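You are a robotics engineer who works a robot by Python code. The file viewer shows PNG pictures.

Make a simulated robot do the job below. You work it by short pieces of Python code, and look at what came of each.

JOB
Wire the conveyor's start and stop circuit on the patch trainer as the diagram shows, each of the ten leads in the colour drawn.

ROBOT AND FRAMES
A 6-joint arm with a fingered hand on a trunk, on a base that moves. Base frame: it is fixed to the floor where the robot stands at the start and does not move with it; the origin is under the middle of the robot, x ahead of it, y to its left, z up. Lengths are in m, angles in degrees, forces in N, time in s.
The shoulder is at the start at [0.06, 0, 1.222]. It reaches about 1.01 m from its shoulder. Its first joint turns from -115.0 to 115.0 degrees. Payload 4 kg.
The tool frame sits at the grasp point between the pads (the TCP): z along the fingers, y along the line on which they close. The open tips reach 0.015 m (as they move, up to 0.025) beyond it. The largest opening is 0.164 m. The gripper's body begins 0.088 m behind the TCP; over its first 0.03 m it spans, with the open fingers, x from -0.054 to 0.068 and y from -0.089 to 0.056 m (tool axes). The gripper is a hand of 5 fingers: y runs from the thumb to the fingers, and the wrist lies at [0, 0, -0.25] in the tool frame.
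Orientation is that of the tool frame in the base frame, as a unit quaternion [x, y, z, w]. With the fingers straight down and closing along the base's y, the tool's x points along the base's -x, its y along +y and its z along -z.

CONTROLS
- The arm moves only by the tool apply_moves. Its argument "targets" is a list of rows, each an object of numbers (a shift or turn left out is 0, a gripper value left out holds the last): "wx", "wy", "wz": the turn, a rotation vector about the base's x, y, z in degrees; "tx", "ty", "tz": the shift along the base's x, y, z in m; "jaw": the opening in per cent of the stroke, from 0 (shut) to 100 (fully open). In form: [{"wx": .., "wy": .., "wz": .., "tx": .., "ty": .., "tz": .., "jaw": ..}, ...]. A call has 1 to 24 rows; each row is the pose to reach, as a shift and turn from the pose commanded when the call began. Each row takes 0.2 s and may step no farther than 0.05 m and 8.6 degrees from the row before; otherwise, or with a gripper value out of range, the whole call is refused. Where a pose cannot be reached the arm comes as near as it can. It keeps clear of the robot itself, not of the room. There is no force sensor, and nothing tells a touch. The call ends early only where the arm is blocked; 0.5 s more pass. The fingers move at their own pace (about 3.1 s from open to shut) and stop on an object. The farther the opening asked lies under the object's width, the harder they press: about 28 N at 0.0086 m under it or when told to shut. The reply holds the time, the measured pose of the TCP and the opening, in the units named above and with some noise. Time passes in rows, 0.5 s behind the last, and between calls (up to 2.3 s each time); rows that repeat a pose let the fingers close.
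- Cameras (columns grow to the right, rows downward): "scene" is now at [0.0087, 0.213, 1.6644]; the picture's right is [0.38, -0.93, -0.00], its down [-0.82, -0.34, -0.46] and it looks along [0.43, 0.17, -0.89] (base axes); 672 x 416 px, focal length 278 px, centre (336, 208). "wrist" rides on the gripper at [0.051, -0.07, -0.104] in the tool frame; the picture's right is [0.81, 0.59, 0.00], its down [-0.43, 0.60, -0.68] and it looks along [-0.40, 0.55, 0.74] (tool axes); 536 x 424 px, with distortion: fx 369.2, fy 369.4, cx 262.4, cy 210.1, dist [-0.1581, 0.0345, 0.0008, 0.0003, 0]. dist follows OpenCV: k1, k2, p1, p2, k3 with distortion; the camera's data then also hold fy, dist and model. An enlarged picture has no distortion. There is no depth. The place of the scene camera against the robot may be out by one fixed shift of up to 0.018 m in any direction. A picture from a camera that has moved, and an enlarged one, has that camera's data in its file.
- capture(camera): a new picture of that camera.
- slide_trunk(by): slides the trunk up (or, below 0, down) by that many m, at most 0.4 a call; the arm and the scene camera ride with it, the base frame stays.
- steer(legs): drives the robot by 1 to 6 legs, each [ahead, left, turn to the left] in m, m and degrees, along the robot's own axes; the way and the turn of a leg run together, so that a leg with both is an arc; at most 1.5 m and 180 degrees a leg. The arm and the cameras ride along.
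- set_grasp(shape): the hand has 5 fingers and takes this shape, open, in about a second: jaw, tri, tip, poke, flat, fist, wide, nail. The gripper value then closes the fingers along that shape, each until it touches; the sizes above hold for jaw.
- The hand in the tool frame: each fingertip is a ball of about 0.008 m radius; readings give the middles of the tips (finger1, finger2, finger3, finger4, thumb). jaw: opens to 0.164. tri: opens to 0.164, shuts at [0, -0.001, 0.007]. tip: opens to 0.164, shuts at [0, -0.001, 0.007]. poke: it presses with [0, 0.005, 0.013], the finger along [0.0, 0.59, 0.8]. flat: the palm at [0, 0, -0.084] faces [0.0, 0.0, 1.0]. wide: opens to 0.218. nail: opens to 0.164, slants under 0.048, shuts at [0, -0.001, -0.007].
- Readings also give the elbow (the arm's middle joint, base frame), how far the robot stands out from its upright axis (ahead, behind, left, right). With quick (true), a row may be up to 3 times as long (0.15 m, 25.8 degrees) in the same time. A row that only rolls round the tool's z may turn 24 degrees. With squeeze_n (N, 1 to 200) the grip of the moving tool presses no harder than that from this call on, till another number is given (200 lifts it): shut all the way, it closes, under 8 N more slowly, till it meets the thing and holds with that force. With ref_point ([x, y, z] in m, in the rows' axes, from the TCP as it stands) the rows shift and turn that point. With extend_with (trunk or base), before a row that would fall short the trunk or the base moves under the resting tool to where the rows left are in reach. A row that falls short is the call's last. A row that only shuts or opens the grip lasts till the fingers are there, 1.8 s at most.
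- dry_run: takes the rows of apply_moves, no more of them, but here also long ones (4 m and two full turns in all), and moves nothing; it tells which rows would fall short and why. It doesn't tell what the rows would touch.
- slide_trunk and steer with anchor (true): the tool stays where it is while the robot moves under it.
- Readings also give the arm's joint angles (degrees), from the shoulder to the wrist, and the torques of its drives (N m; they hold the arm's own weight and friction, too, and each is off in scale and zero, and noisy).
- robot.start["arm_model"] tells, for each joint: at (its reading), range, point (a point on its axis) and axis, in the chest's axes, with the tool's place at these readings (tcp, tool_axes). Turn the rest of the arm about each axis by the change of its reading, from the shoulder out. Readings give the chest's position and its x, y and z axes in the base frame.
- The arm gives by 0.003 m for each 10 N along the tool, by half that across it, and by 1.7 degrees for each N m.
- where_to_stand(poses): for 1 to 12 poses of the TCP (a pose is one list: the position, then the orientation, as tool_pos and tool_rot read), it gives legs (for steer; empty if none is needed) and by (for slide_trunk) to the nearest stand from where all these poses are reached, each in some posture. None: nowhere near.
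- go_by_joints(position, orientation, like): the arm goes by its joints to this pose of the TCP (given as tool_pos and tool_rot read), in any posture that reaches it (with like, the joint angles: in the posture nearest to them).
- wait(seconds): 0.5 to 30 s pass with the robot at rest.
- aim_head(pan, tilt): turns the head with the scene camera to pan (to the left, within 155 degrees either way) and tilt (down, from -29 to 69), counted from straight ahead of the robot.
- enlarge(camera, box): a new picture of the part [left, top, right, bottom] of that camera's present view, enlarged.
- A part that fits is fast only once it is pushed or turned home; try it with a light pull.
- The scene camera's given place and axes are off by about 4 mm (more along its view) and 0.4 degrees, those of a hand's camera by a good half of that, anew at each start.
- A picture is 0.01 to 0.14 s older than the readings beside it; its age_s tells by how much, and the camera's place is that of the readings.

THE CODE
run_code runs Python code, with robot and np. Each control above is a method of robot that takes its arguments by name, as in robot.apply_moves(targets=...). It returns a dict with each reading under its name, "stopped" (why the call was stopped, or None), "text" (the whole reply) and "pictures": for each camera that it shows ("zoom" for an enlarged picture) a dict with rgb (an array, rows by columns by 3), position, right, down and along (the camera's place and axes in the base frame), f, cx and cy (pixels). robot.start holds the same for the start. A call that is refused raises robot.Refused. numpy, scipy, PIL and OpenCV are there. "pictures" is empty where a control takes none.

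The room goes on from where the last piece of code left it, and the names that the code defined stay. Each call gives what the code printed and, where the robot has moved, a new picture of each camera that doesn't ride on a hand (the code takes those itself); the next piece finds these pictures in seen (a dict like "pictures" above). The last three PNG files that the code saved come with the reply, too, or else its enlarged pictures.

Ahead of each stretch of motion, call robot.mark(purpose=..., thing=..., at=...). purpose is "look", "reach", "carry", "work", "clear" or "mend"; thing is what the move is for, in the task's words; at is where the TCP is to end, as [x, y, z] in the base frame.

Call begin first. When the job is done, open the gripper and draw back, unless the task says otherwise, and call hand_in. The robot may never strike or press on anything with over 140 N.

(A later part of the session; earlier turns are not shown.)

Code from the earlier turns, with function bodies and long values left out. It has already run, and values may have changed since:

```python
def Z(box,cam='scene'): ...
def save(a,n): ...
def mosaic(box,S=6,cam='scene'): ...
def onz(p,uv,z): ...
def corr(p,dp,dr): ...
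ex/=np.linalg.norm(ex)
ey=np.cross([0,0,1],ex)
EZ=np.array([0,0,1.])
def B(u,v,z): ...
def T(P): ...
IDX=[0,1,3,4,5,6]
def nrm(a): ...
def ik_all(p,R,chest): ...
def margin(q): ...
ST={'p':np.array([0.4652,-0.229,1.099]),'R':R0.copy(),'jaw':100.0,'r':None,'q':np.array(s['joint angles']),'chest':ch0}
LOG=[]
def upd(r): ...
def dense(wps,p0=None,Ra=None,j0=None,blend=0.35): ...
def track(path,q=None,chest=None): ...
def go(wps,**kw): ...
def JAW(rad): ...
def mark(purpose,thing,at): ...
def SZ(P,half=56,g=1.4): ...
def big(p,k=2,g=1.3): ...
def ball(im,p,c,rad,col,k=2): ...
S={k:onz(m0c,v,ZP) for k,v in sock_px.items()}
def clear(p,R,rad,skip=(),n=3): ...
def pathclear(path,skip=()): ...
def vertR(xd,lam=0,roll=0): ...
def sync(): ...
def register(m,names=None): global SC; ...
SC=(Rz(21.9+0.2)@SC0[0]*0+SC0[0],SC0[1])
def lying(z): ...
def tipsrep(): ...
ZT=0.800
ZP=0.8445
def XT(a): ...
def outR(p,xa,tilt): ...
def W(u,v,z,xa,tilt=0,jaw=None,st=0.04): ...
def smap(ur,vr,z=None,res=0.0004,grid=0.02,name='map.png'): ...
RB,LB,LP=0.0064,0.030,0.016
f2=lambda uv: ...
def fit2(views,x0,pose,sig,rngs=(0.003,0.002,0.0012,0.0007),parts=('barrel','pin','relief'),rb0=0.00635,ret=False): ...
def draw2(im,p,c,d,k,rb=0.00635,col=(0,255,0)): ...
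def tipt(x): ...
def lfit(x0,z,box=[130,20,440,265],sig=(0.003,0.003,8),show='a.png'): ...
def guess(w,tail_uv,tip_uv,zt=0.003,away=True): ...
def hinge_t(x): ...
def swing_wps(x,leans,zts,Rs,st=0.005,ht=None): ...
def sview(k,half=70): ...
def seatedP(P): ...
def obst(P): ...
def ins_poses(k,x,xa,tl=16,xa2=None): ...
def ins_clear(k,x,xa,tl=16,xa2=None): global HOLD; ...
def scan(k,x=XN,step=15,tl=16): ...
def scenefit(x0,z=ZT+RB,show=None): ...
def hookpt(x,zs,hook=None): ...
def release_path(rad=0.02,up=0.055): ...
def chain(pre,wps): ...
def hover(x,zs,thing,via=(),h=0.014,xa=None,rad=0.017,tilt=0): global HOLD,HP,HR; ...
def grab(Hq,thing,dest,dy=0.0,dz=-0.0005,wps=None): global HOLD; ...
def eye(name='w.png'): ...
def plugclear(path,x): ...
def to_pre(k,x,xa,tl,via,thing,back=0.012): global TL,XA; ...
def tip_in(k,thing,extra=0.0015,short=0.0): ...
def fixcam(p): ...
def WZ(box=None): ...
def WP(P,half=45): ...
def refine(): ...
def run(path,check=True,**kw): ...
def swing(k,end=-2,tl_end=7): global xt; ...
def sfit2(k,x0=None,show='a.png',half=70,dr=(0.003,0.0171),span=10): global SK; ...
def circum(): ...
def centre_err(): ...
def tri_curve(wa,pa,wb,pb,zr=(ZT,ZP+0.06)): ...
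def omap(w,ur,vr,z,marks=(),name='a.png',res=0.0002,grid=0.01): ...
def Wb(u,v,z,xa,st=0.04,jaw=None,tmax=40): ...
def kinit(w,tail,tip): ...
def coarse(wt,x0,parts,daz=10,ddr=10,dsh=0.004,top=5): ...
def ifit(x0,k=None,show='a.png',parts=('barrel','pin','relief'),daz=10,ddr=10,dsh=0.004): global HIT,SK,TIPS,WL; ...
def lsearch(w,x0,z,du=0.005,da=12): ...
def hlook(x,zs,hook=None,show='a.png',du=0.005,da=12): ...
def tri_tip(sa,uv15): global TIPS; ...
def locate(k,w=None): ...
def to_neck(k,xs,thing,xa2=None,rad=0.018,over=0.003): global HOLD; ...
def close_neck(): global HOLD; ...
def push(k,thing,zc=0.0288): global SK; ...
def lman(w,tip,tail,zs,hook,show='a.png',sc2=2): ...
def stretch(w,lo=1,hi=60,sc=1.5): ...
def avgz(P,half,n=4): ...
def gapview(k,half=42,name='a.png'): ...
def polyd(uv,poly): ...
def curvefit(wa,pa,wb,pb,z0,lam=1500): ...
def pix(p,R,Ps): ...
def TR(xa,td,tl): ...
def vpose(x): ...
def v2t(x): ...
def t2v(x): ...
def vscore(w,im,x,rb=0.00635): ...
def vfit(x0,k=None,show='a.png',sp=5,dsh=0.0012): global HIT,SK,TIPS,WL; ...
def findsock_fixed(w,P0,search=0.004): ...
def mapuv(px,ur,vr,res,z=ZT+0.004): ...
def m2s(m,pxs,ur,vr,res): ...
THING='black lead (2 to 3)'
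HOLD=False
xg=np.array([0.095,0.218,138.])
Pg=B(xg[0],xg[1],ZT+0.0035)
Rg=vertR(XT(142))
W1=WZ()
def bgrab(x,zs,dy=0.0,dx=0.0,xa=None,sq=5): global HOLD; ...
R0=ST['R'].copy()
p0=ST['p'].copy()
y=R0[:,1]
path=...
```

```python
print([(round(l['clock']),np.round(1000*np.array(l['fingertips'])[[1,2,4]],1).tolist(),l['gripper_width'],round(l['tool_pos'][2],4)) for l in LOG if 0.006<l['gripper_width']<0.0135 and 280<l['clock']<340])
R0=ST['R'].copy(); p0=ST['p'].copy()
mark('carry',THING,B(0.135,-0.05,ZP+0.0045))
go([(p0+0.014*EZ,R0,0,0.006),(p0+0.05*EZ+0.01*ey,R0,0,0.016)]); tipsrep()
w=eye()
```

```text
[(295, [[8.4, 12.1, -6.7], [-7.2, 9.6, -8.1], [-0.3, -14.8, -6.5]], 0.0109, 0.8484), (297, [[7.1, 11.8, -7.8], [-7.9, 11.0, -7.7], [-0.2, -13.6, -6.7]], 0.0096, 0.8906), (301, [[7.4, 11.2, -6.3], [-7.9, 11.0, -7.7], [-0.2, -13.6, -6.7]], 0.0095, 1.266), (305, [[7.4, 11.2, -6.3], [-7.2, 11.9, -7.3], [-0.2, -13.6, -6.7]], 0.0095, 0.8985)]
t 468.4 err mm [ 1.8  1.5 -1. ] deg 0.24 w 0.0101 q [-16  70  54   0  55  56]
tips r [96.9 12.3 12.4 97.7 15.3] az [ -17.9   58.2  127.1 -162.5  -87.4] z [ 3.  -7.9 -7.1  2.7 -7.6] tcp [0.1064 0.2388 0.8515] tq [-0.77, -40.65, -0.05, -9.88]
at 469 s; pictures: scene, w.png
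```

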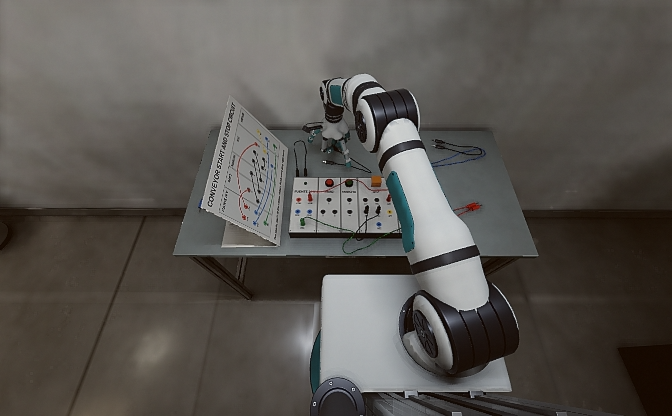

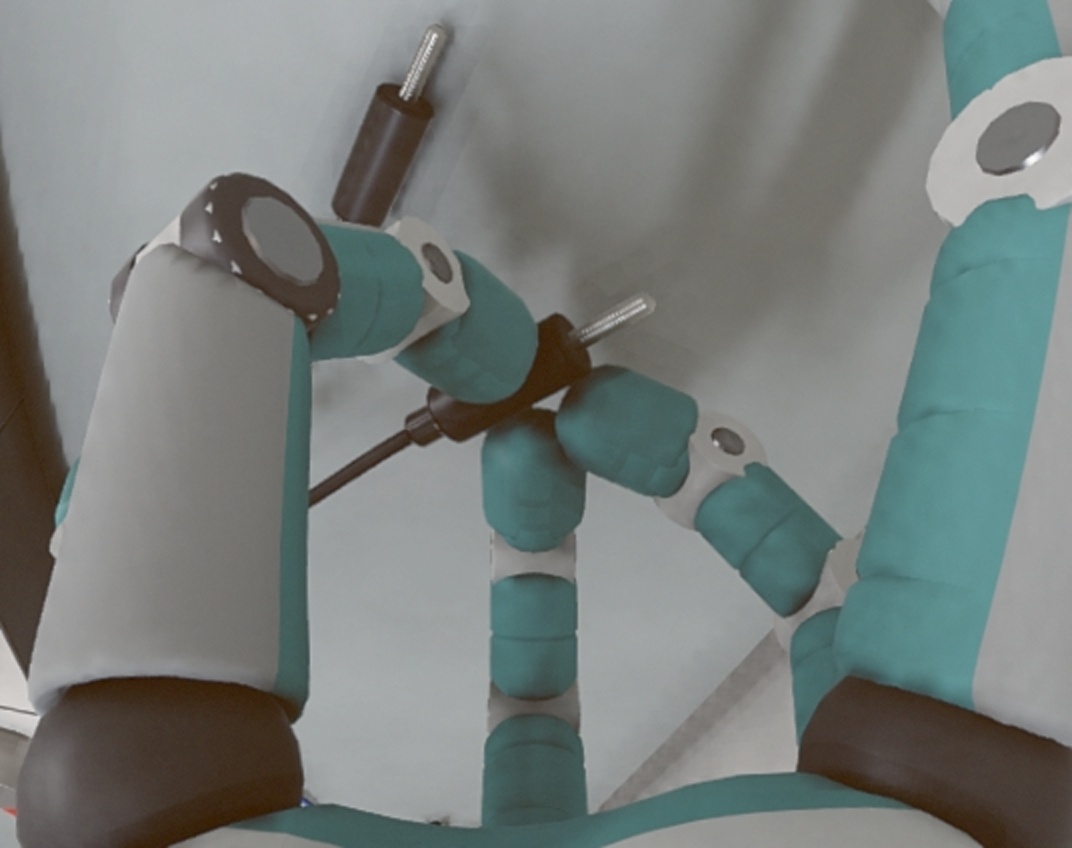

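```python
wps=[Wb(0.13,0.25,0.95,150,0.04),Wb(0.17,0.265,1.08,165,0.04),Wb(0.21,0.29,1.19,182,0.04),Wb(0.215,0.315,1.215,190,0.02)]
for w_ in wps: print(np.round(T(w_[0]),3),'tilt %.0f'%np.degrees(np.arccos(-w_[1][2,2])),round(max([margin(q) for q in ik_all(w_[0],w_[1],ST['chest'])]+[-99])))
path=dense(wps); print(len(path),pathclear(path),track(path)[1:])
run(path); tipsrep()
w=eye(); m=robot.capture(camera='scene')['pictures']['scene']; s=corr(Z([280,60,460,230]),*SC); save(big(s,1.5,1.5),'s.png')
```

```text
[0.13 0.25 0.95] tilt 0 19
[0.17  0.265 1.08 ] tilt 4 13
[0.21 0.29 1.19] tilt 14 14
[0.215 0.315 1.215] tilt 18 14
11 [((0.0258, 'wall', 'f126'), 10), ((0.0395, 'wall', 'f126'), 9)] (np.float64(6.673089454298918), np.float64(13.241647999588523))
t 471.3 err mm [-2.  -2.4 -0.1] deg 0.23 w 0.0075 q [-7 43 52  0 67 -3]
tips r [109.9  10.7  10.1 108.4  11.4] az [ -18.2   51.4  131.4 -162.   -91.5] z [-4.1 -7.2 -7.9 -3.6 -8. ] tcp [0.213  0.3126 1.2149] tq [-0.53, -35.92, -0.24, -11.41]
at 471 s; pictures: scene, w.png, s.png
```

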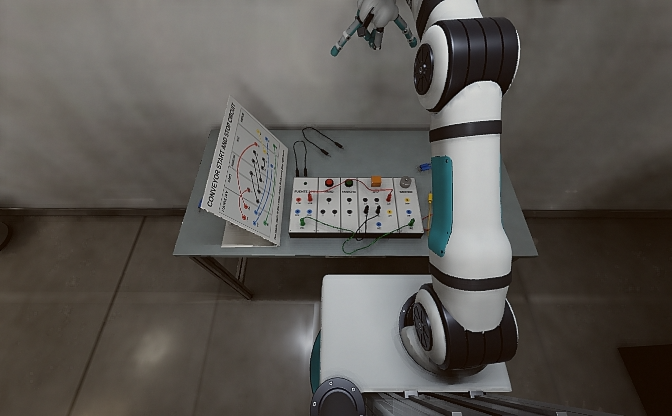

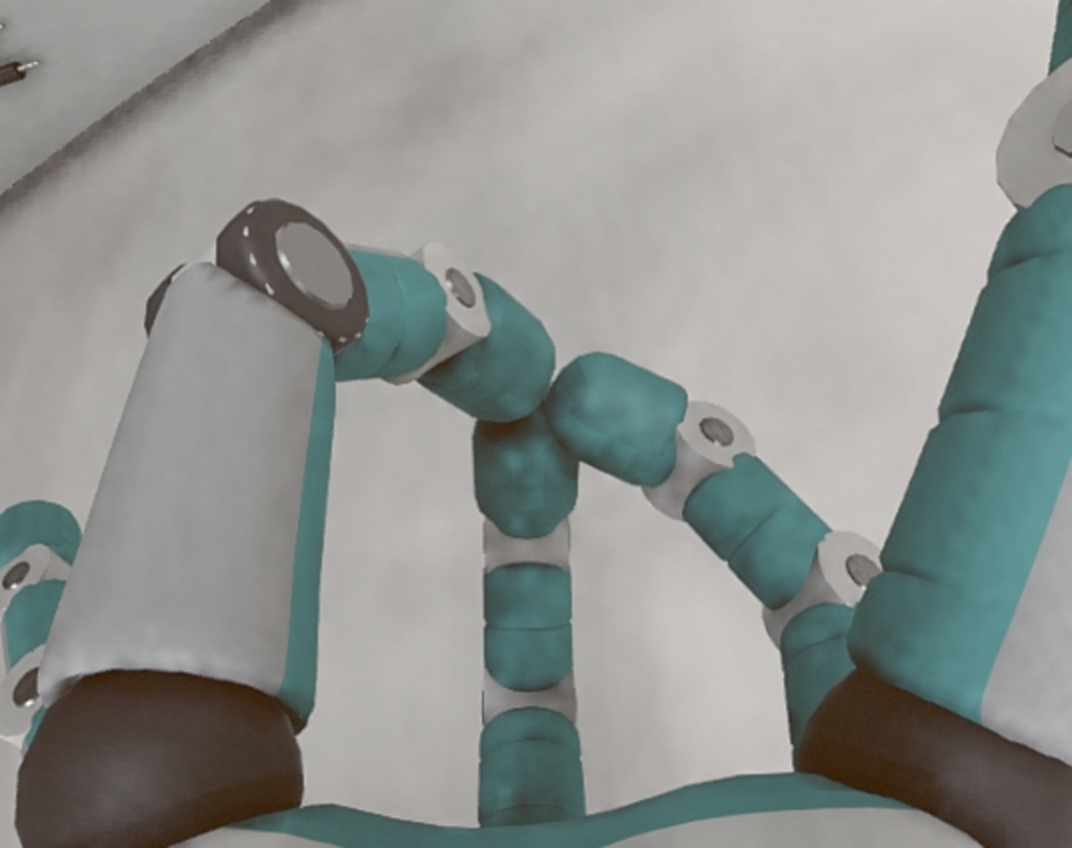

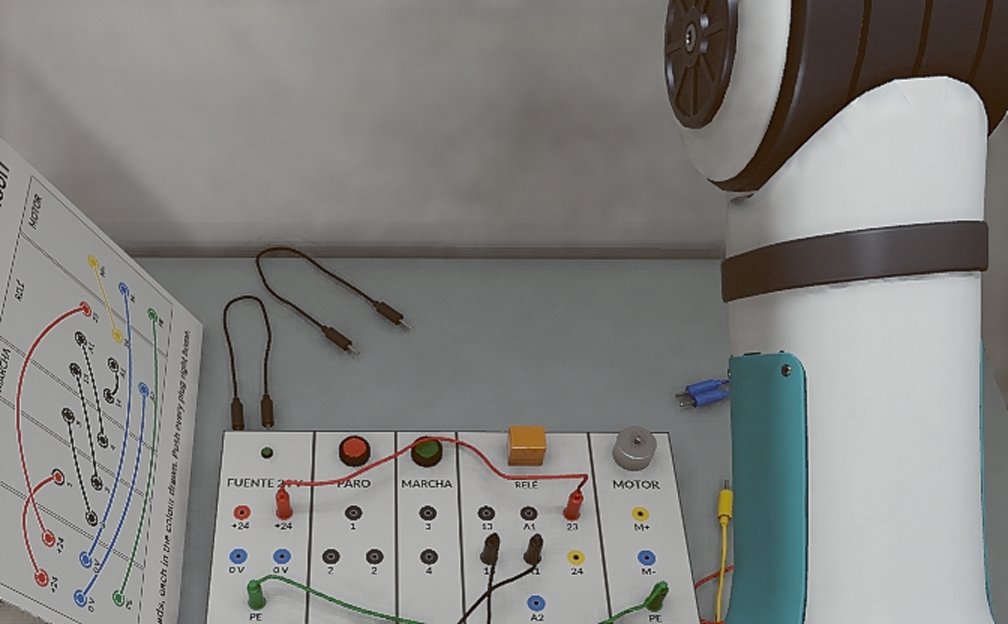

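```python
HOLD=False
m=smap((-0.10,0.24),(0.10,0.41),res=0.0003)
```

```text
at 471 s; pictures: map.png
```

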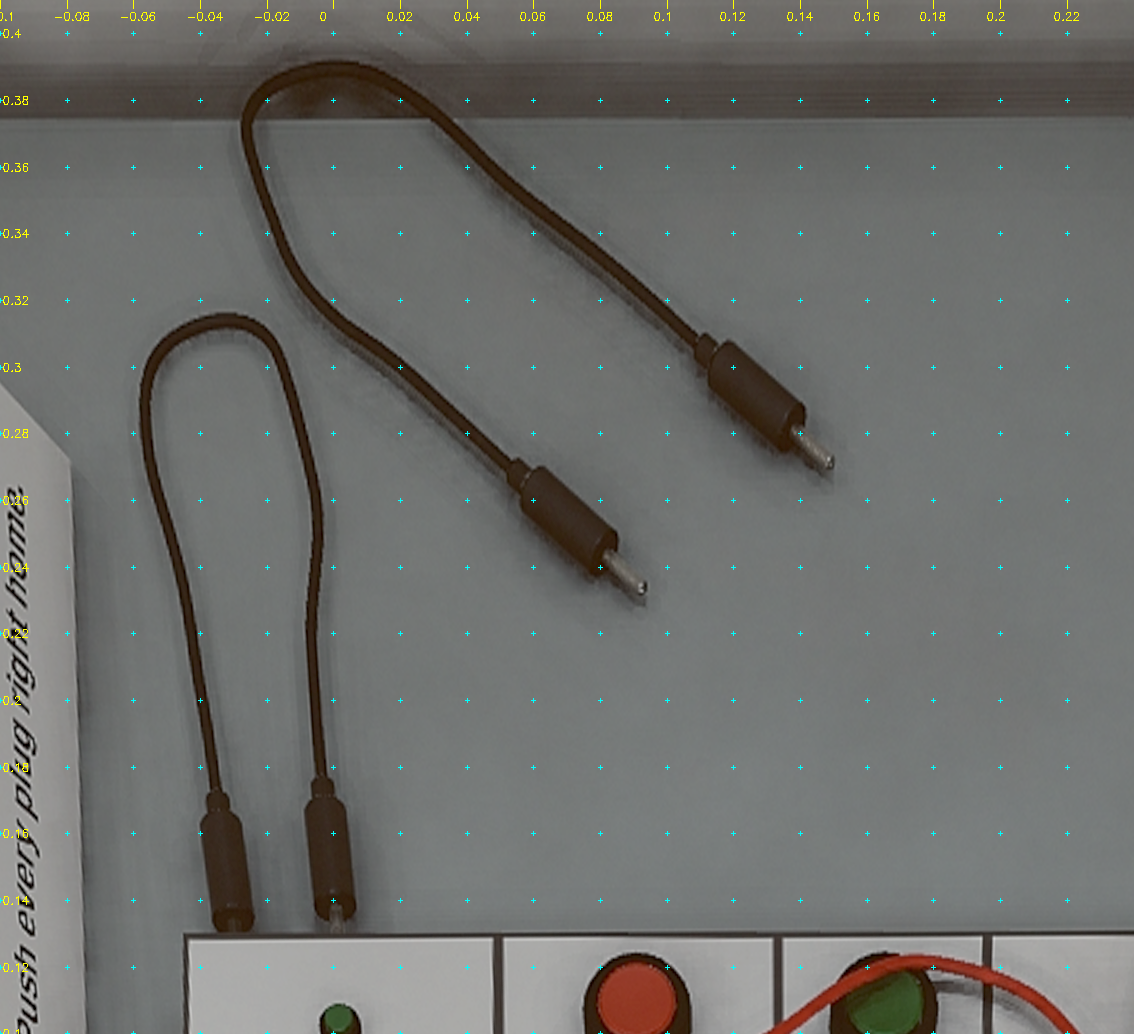

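```python
cx=ST['chest'][1]; print(np.round([cx[:,0]@ex,cx[:,0]@ey],4),np.round(T(ST['chest'][0]),3))
d=-0.20*ex+0.0*ey; leg=[float(d@cx[:,0]),float(d@cx[:,1]),0.0]; print(leg)
mark('reach',THING,B(0.03,0.288,0.803))
r=robot.steer(legs=[leg]); print(r['text'][:1500]); upd(r); sync()
print(np.round(T(ST['chest'][0]),4),np.round(T(ST['pm']),4),np.round([ST['chest'][1][:,0]@ex],4))
print(SC)
```

```text
[-0.0046  1.    ] [ 0.305 -0.493  1.219]
[0.0009256456077292571, 0.19999178178167448, 0.0]
clock: 473.5
tool_pos: [0.8458, 0.5789, 1.2144]
tool_rot: [0.483, 0.862, 0.13, 0.084]
gripper_width: 0.0003
shape: nail
fingertips: [[0.0938, -0.0313, 0.0035], [0.0065, 0.0035, -0.0048], [-0.0063, 0.004, -0.0039], [-0.0935, -0.0308, 0.0027], [-0.0007, -0.0067, -0.0071]]
joint angles: [-6.8, 42.7, 0.0, 52.4, -0.1, 66.9, -2.8]
joint torques: [0.39, -37.09, -0.07, -11.11, -0.01, -0.6, 0.0]
elbow: [0.4169, 0.3469, 1.4514]
trunk travel left (down, up): [-0.747, 0.243]
robot x, y, heading: [0.1278, 0.1962, 22.0]
stands out: [0.854, 0.348, 0.308, 0.308]
chest position: [0.1294, 0.1973, 1.2187]
chest axes: [[0.9282, 0.3721, -0.0022], [-0.3721, 0.9282, -0.0015], [0.0015, 0.0022, 1.0]]
head pan, tilt: [0.0, 60.1]
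[ 0.1007 -0.4938  1.2187] [0.0092 0.3128 1.2144] [-0.0047]
(array([-0.0156, -0.0078, -0.0003]), array([-0.0005,  0.0021,  0.0036]))
at 474 s; pictures: scene
```

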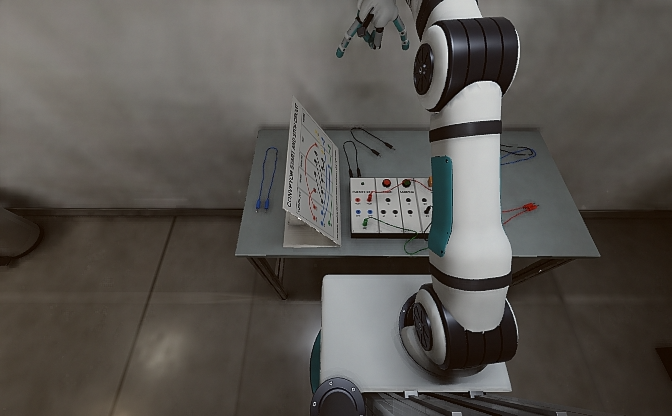

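```python
mm=mosaic([345.,172.,440.,232.]); SC0=SC
register(mm); print(SC0)
m=smap((-0.46,0.24),(-0.10,0.41),res=0.0006)
xg=scenefit([0.0705,0.2525,-42.],show='a.png')
HOOK=0.0375; HP=hookpt(xg,ZT); print(np.round(T(HP),4))
for xa in (322,328,334,340):
    for tl in (0,2,4):
        R=outR(HP,xa,tl); so=ik_all(HP,R,ST['chest'])
        print(xa,tl,clear(HP,R,0.017,skip=('bench',),n=2),[ (np.round(q[IDX]).astype(int).tolist(),round(margin(q))) for q in so if margin(q)>0][:1])
```

```text
reg 9 [-0.0159 -0.0079  0.0024] [-0.0405  0.1779  0.2012] rms px 0.02
(array([-0.0156, -0.0078, -0.0003]), array([-0.0005,  0.0021,  0.0036]))
scene [  0.0695   0.2514 -41.8152] sc 0.45
[0.0301 0.2866 0.803 ]
322 0 [(-0.0026, 'wall', 'tip198'), (0.0464, 'card', 'f126')] [([-5, 83, 36, 0, 60, -136], 21)]
322 2 [(-0.0023, 'wall', 'tip198'), (0.0463, 'card', 'f126')] [([-5, 81, 42, 0, 55, -136], 26)]
322 4 [(-0.0018, 'wall', 'tip198'), (0.0462, 'card', 'f126')] [([-5, 78, 46, 0, 51, -136], 30)]
328 0 [(0.0047, 'wall', 'tip198'), (0.0481, 'card', 'f126')] [([-5, 83, 36, 0, 60, -142], 21)]
328 2 [(0.0051, 'wall', 'tip198'), (0.0479, 'card', 'f126')] [([-5, 81, 42, 0, 55, -142], 26)]
328 4 [(0.0056, 'wall', 'tip198'), (0.0477, 'card', 'f126')] [([-5, 78, 46, 0, 51, -142], 30)]
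334 0 [(0.0131, 'wall', 'tip198'), (0.0503, 'card', 'f126')] [([-5, 83, 36, 0, 60, -148], 21)]
334 2 [(0.0134, 'wall', 'tip198'), (0.05, 'card', 'f126')] [([-5, 81, 42, 0, 55, -148], 24)]
334 4 [(0.0139, 'wall', 'tip198'), (0.0497, 'card', 'f126')] [([-5, 78, 46, 0, 51, -148], 24)]
340 0 [(0.0223, 'wall', 'tip198'), (0.053, 'card', 'f126')] [([-5, 83, 36, 0, 60, -154], 18)]
340 2 [(0.0227, 'wall', 'tip198'), (0.0526, 'card', 'f126')] [([-5, 81, 42, 0, 55, -154], 18)]
340 4 [(0.0231, 'wall', 'tip198'), (0.0522, 'card', 'f126')] [([-5, 78, 46, 0, 51, -154], 18)]
at 474 s; pictures: map.png, a.png
```

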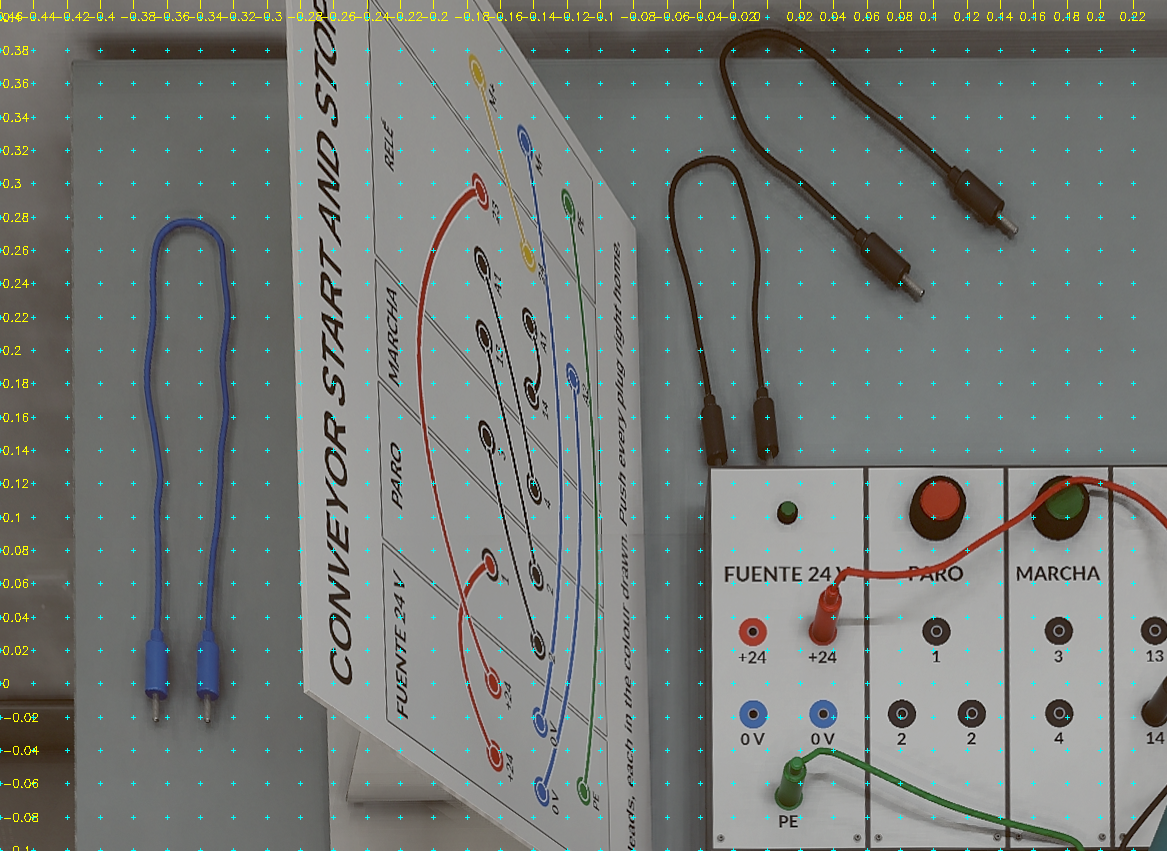

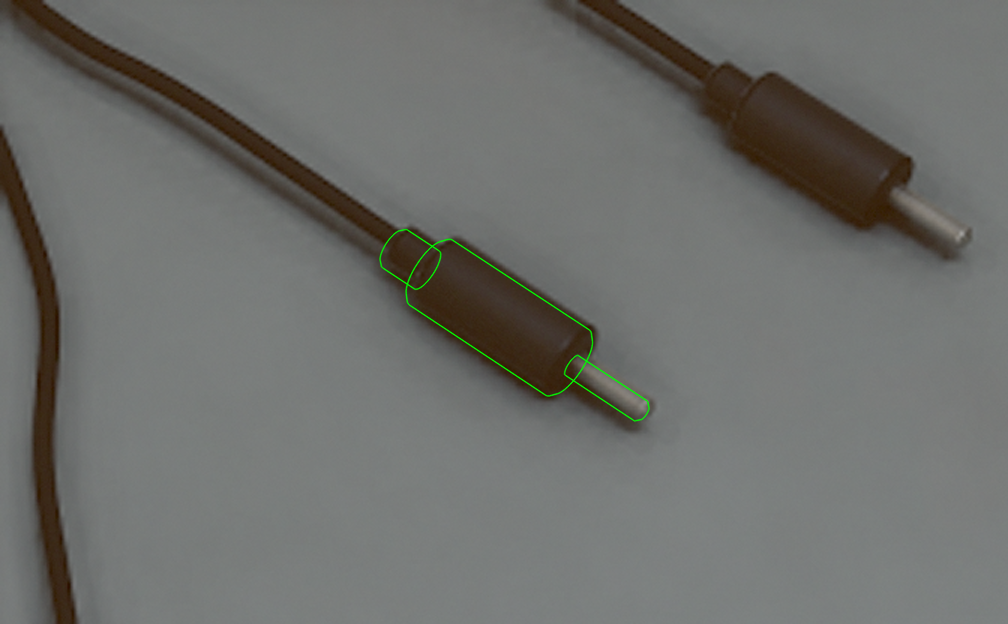

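```python
hover(xg,ZT,THING,via=[W(0.025,0.25,1.10,235,8,JAW(0.017)),W(0.035,0.255,0.95,300,0)],h=0.016,xa=330,tilt=0)
w=WP(B(xg[0],xg[1],ZT+RB)-0.018*XT(xg[2]),150); WL=w; save(big(w,2,1.8),'w.png')
```

```text
21 [((0.004, 'bench', 'tip54'), 20), ((0.0057, 'wall', 'tip198'), 16)] [(0.0074, 'wall', 'tip198'), (0.0488, 'card', 'f126'), (0.116, 'box', 'f54')]
t 478.3 err mm [-1.6  0.8 -1.5] deg 0.26 w 0.0176 q [  -5   81   39    0   60 -144]
at 478 s; pictures: scene, w.png
```

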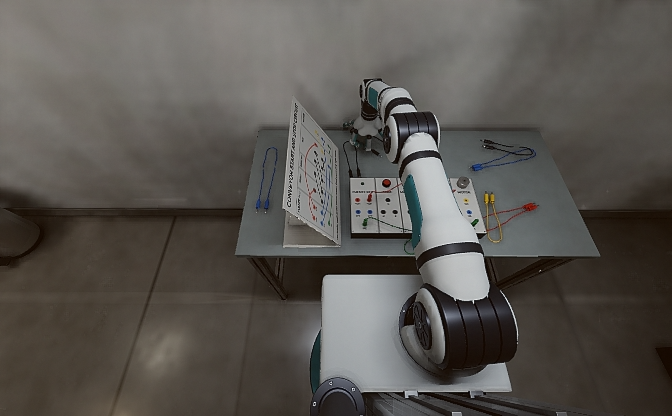

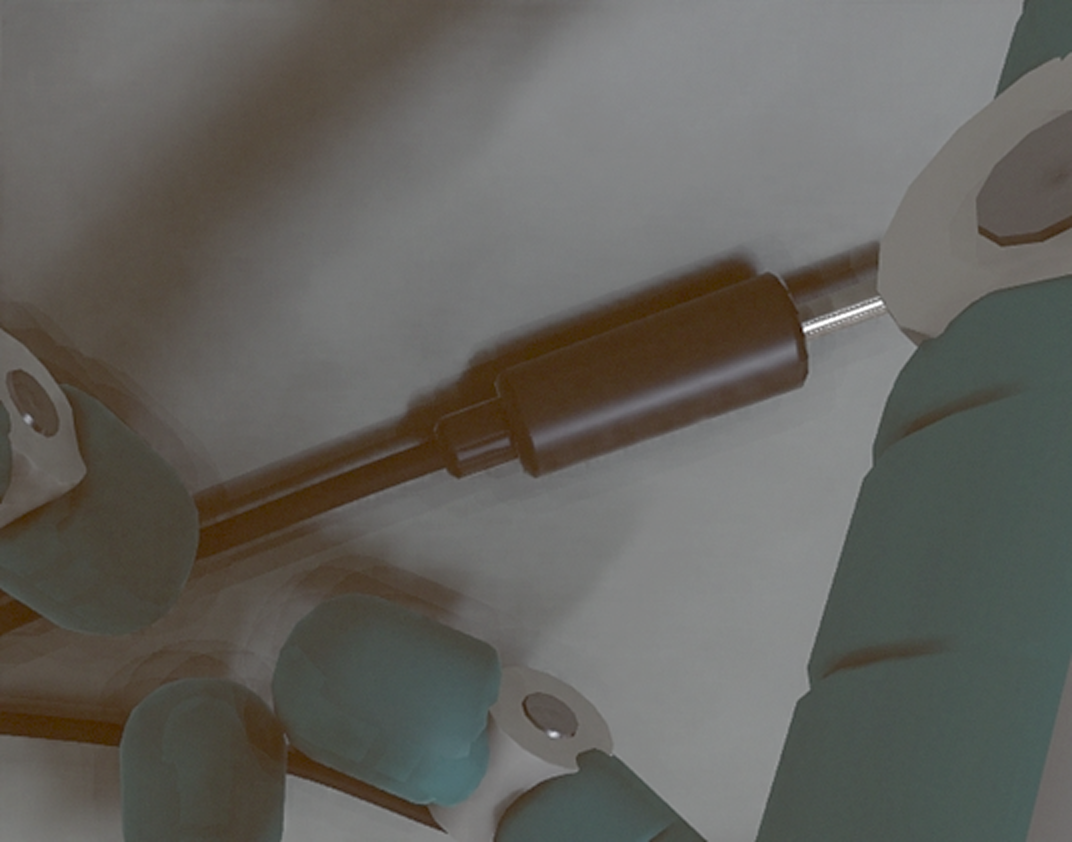

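```python
def lman2(w,front,tail,zs,hook,show='a.png'):
    z=zs+RB; a=onz(w,f2(front),z); b=onz(w,f2(tail),z); d=nrm(a-b); print('len %.1f'%(1000*np.linalg.norm(a-b)))
    c=((a-0.015*d)+(b+0.023*d))/2; x0=np.r_[T(c)[:2],np.degrees(np.arctan2(d@ey,d@ex))]
    x,sc,rb=fit2([w],x0,lying(z),(0.0008,0.0008,2),rngs=(0.0006,0.0004),parts=('barrel','relief')); c,d=lying(z)(x); Hq=hookpt(x,zs,hook)
    im=big(w,2,1.8); draw2(im,w,c,d,2,rb); ball(im,w,Hq,0.001,(255,255,0)); ball(im,w,Hq+0.003*EZ,0.001,(0,255,255)); ball(im,w,np.r_[ST['pm'][:2],zs+0.003],0.0007,(255,0,255))
    if show: save(im,show)
    print('plug',np.round(x,4),'sc %.2f'%sc,'hook in tool',np.round(1000*ST['Rm'].T@(Hq-ST['pm']),1),'rear in tool',np.round(1000*ST['Rm'].T@(c-0.0153*d-ST['pm']),1))
    return x,Hq
xg,Hq=lman2(WL,(793,327),(447,447),ZT,0.0375)
```

```text
len 37.4
plug [  0.0707   0.2535 -42.6123] sc 0.51 hook in tool [ 1.9 -3.2 14.5] rear in tool [38.6  4.8 11.1]
at 478 s; pictures: a.png
```

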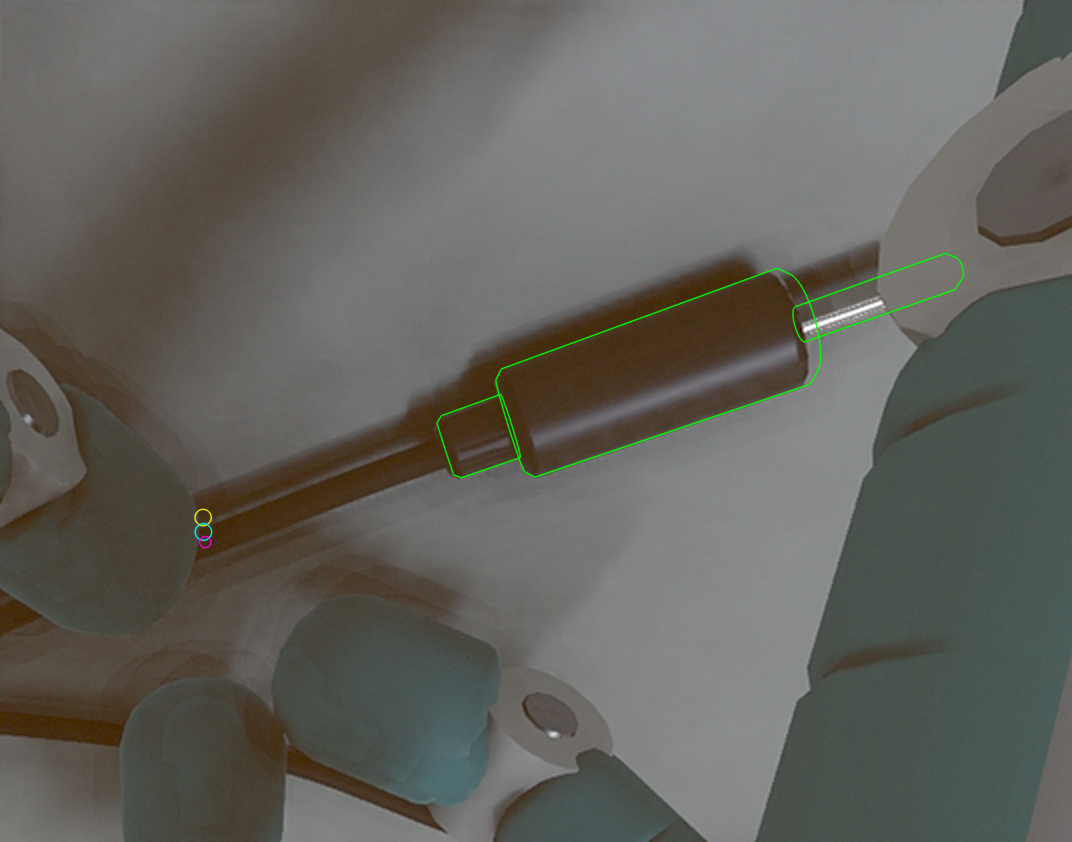

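```python
k='3'
grab(Hq,THING,S[k]+0.045*EZ,dy=0.0012,wps=[W(0.06,0.25,0.885,322,0,st=0.03),W(0.115,0.165,0.945,295,0,st=0.035)])
w=eye(); m=smap((-0.06,0.40),(-0.05,0.40),res=0.0005)
```

```text
t 480.4 err mm [-0.3  0.9  1. ] deg 0.20 w 0.0 q [  -5   83   37    0   60 -144]
tips r [115.4   8.2   7.8 117.8   8.3] az [ -18.2   49.9  140.2 -162.   -94.8] z [ -7.1  -2.6  -2.5 -10.7  -3.9] tcp [0.0325 0.2883 0.8035] tq [-0.67, -37.9, -0.23, -9.07]
t 483.2 err mm [-2.1  1.5 -1.8] deg 0.41 w 0.0 q [   2   45   88    0   48 -116]
at 483 s; pictures: scene, w.png, map.png
```

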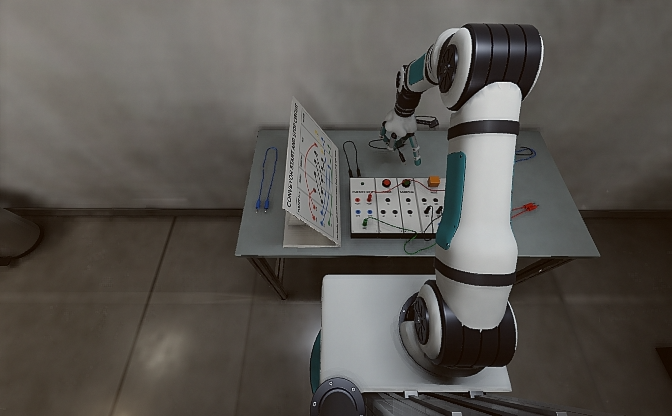

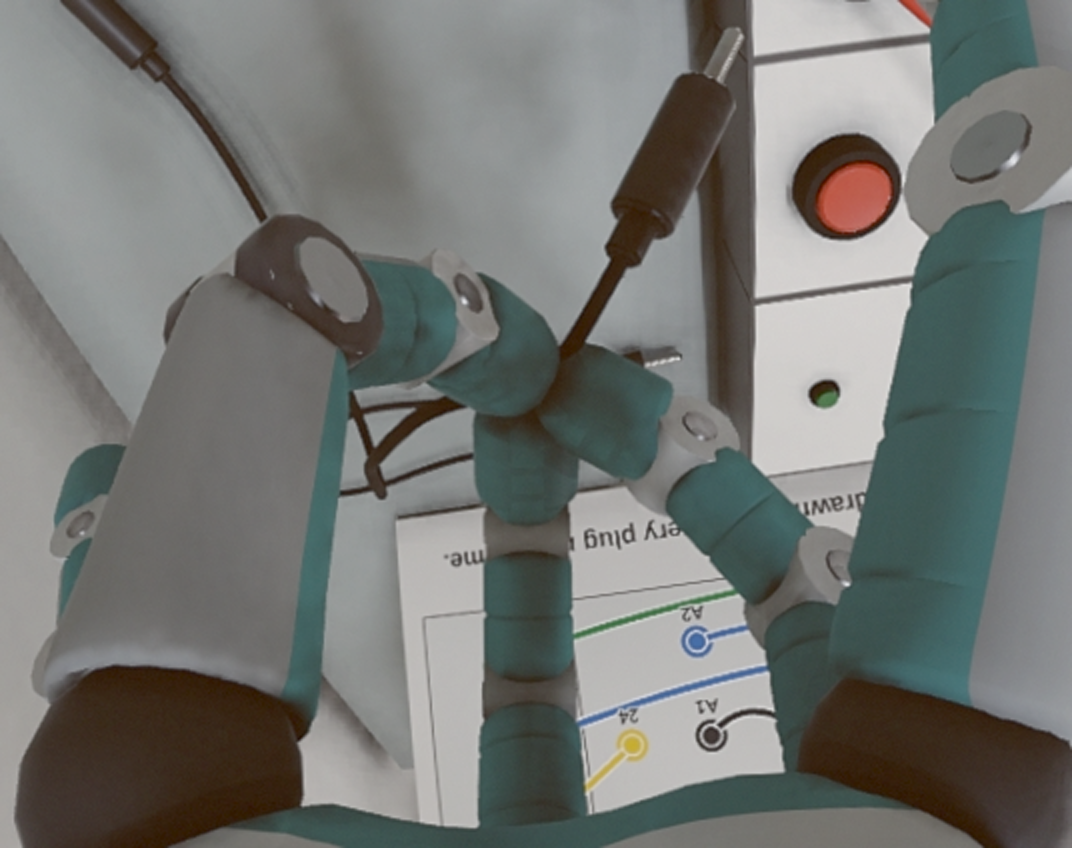

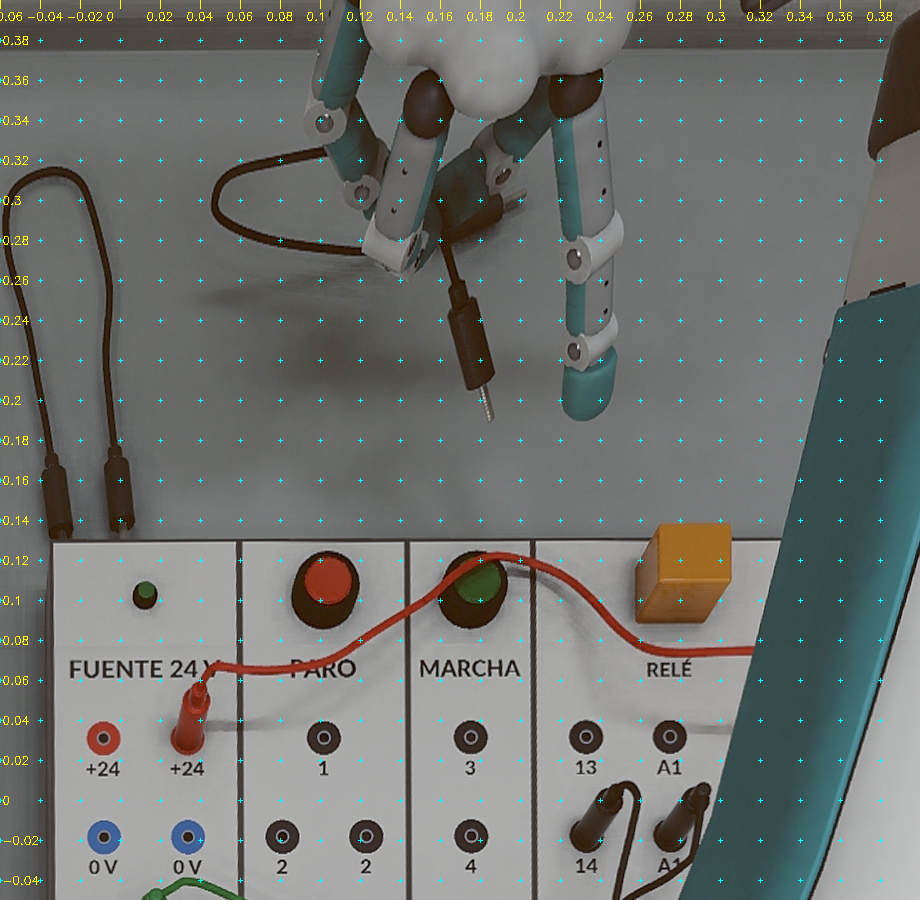

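```python
x0=kinit(w,(622,260),(737,30))
xt=ifit(x0,None,daz=4,ddr=4,dsh=0.002)
for xa in range(230,361,10): print(xa,ins_clear(k,xt,xa,15))
```

```text
kinit [23.8 -6.9 12.5] [ 42.1 -16.5] 0.56 px 0.9
tail [23.6 -6.5 13.2] droop,az [ 41.8 -16.7] sc 0.58 rb 6.41 lean 48.4 dir -49
230 ((-0.0069, 'relay', 'tip198', 5), 25)
240 ((-0.0035, 'relay', 'tip198', 5), 25)
250 ((0.0089, 'relay', 'tip198', 5), 25)
260 ((0.019, 'box', 'tip54', 5), 25)
270 ((0.0177, 'marcha', 'tip198', 5), 25)
280 ((0.012, 'marcha', 'tip198', 5), 25)
290 ((0.0035, 'plug 14', 'tip-18', 3), 20)
300 ((-0.0018, 'plug 14', 'tip-18', 3), 17)
310 ((0.0015, 'plug A1B', 'tip-18', 6), 12)
320 ((0.0009, 'plug A1B', 'tip-18', 6), 5)
330 ((0.005, 'paro', 'tip198', 5), 0)
340 ((0.005, 'paro', 'tip198', 5), -1)
350 ((0.009, 'paro', 'tip198', 5), -6)
360 ((0.0123, 'relay', 'tip-18', 6), 0)
at 483 s; pictures: a.png
```

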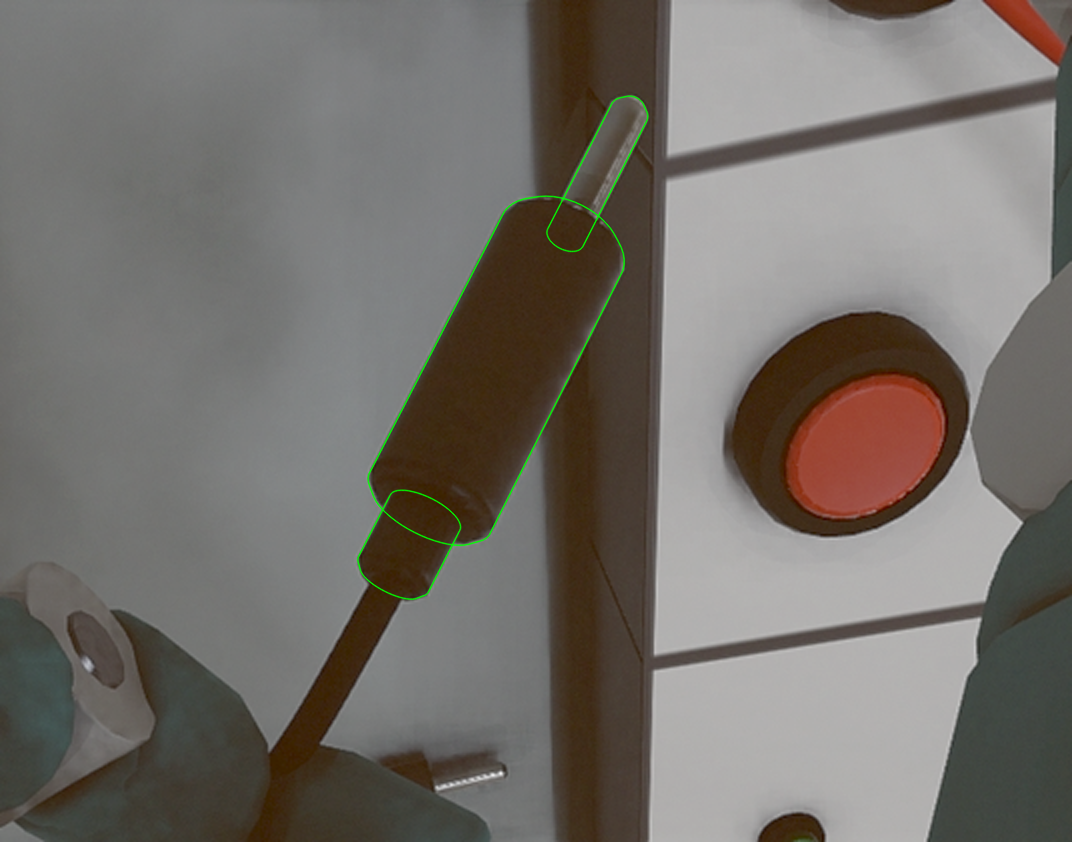

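```python
TAZ=xt[4]
to_pre(k,xt,283,15,[W(0.135,0.10,0.958,288,0,st=0.025)],THING)
xt=ifit(xt,k,daz=6,ddr=6,dsh=0.003)
w=eye(); m=smap((-0.06,0.40),(-0.05,0.40),res=0.0005)
```

```text
7 pre [0.144 0.049 0.92 ] [((0.0183, 'plug 14', 'tip-18'), 6), ((0.026, 'plug 14', 'tip-18'), 5)] [(0.0108, 'box', 6), (0.0257, 'box', 5)] ((0.0105, 'plug 14', 'tip-18', 3), 25)
t 485.9 err mm [-1.4 -0.  -0.4] deg 0.44 w 0.0 q [  10   30  122   30   18 -141]
tail [23.4 -6.7 13.6] droop,az [ 38.8 -18.5] sc 0.57 rb 6.29 lean 36.6 dir -58
 sock off [-1.1  0.9] r 8.11 ok 0.76 | tip-sock [ 7.1 -3.2 13.9] ray hit-sock [ 1.3 -2.4] tcp-sock [-18.8  40.9  74.9]
at 486 s; pictures: scene, a.png, w.png, map.png
```

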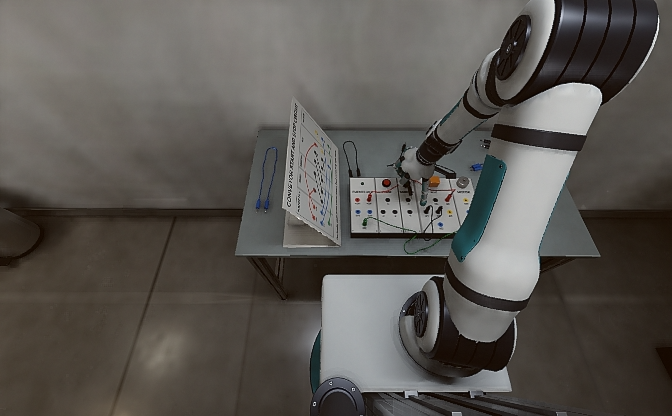

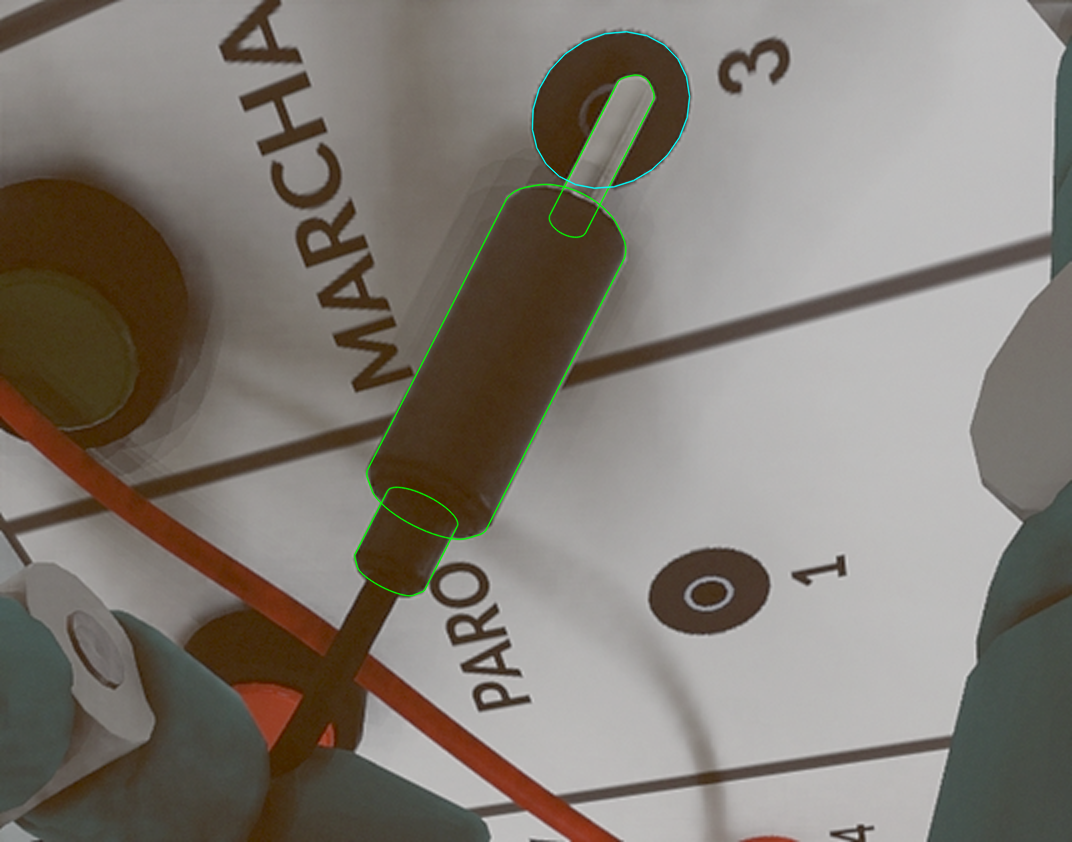

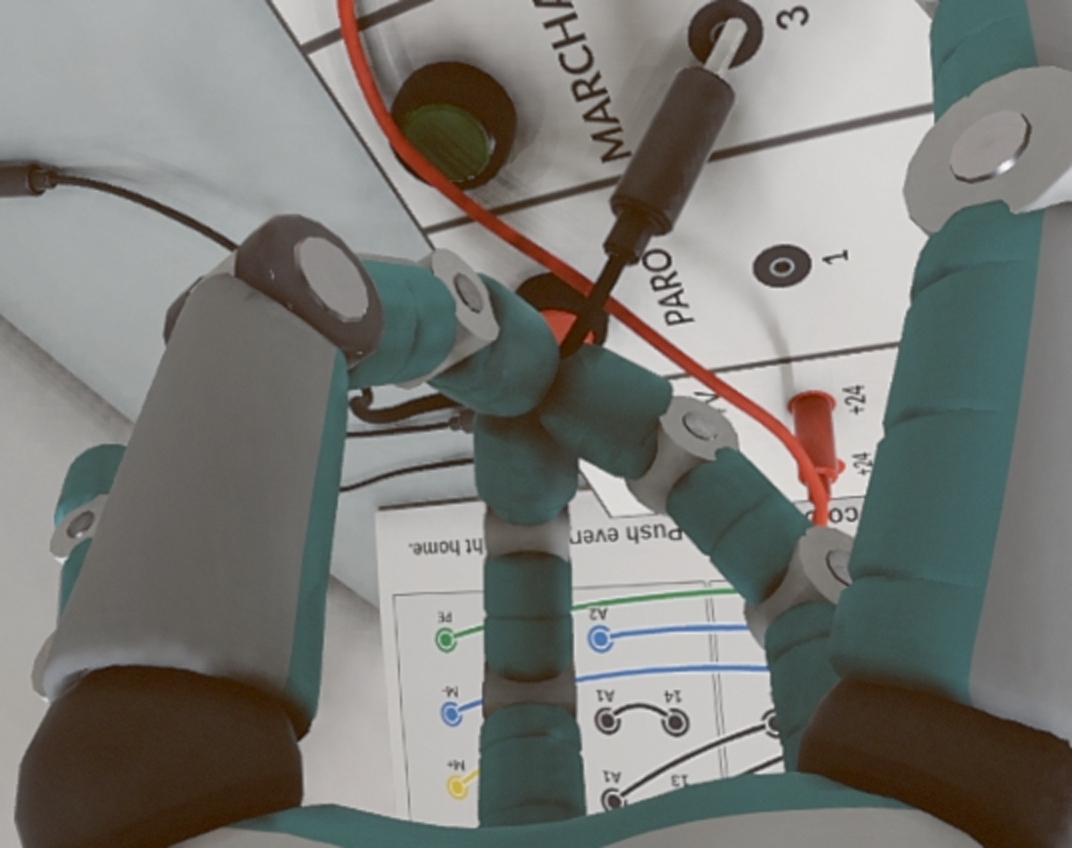

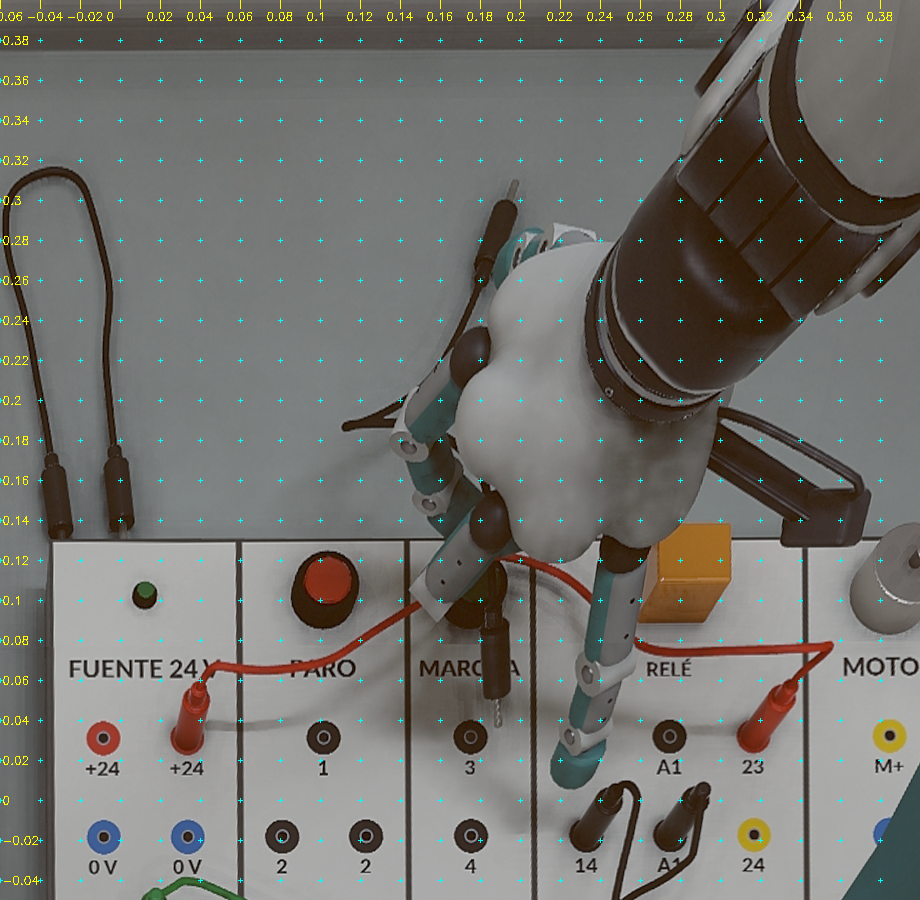

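```python
tip_in(k,THING)
xt=ifit(xt,k,daz=4,ddr=6,dsh=0.002)
s=SZ(S[k]+0.015*EZ,14); save(big(s,1.5,1.6),'s.png')
```

```text
move [ -7.8   3.3 -13.7]
t 487.1 err mm [-2.2 -0.3  0.6] deg 0.41 w 0.0 q [   9   32  121   32   17 -142]
tail [23.4 -6.8 13.6] droop,az [ 39.1 -18.2] sc 0.58 rb 6.23 lean 36.3 dir -59
 sock off [-0.7  1.3] r 8.12 ok 0.64 | tip-sock [-1.9 -0.4  1. ] ray hit-sock [-1.7 -0.5] tcp-sock [-27.6  43.5  62.2]
at 487 s; pictures: scene, a.png, s.png
```

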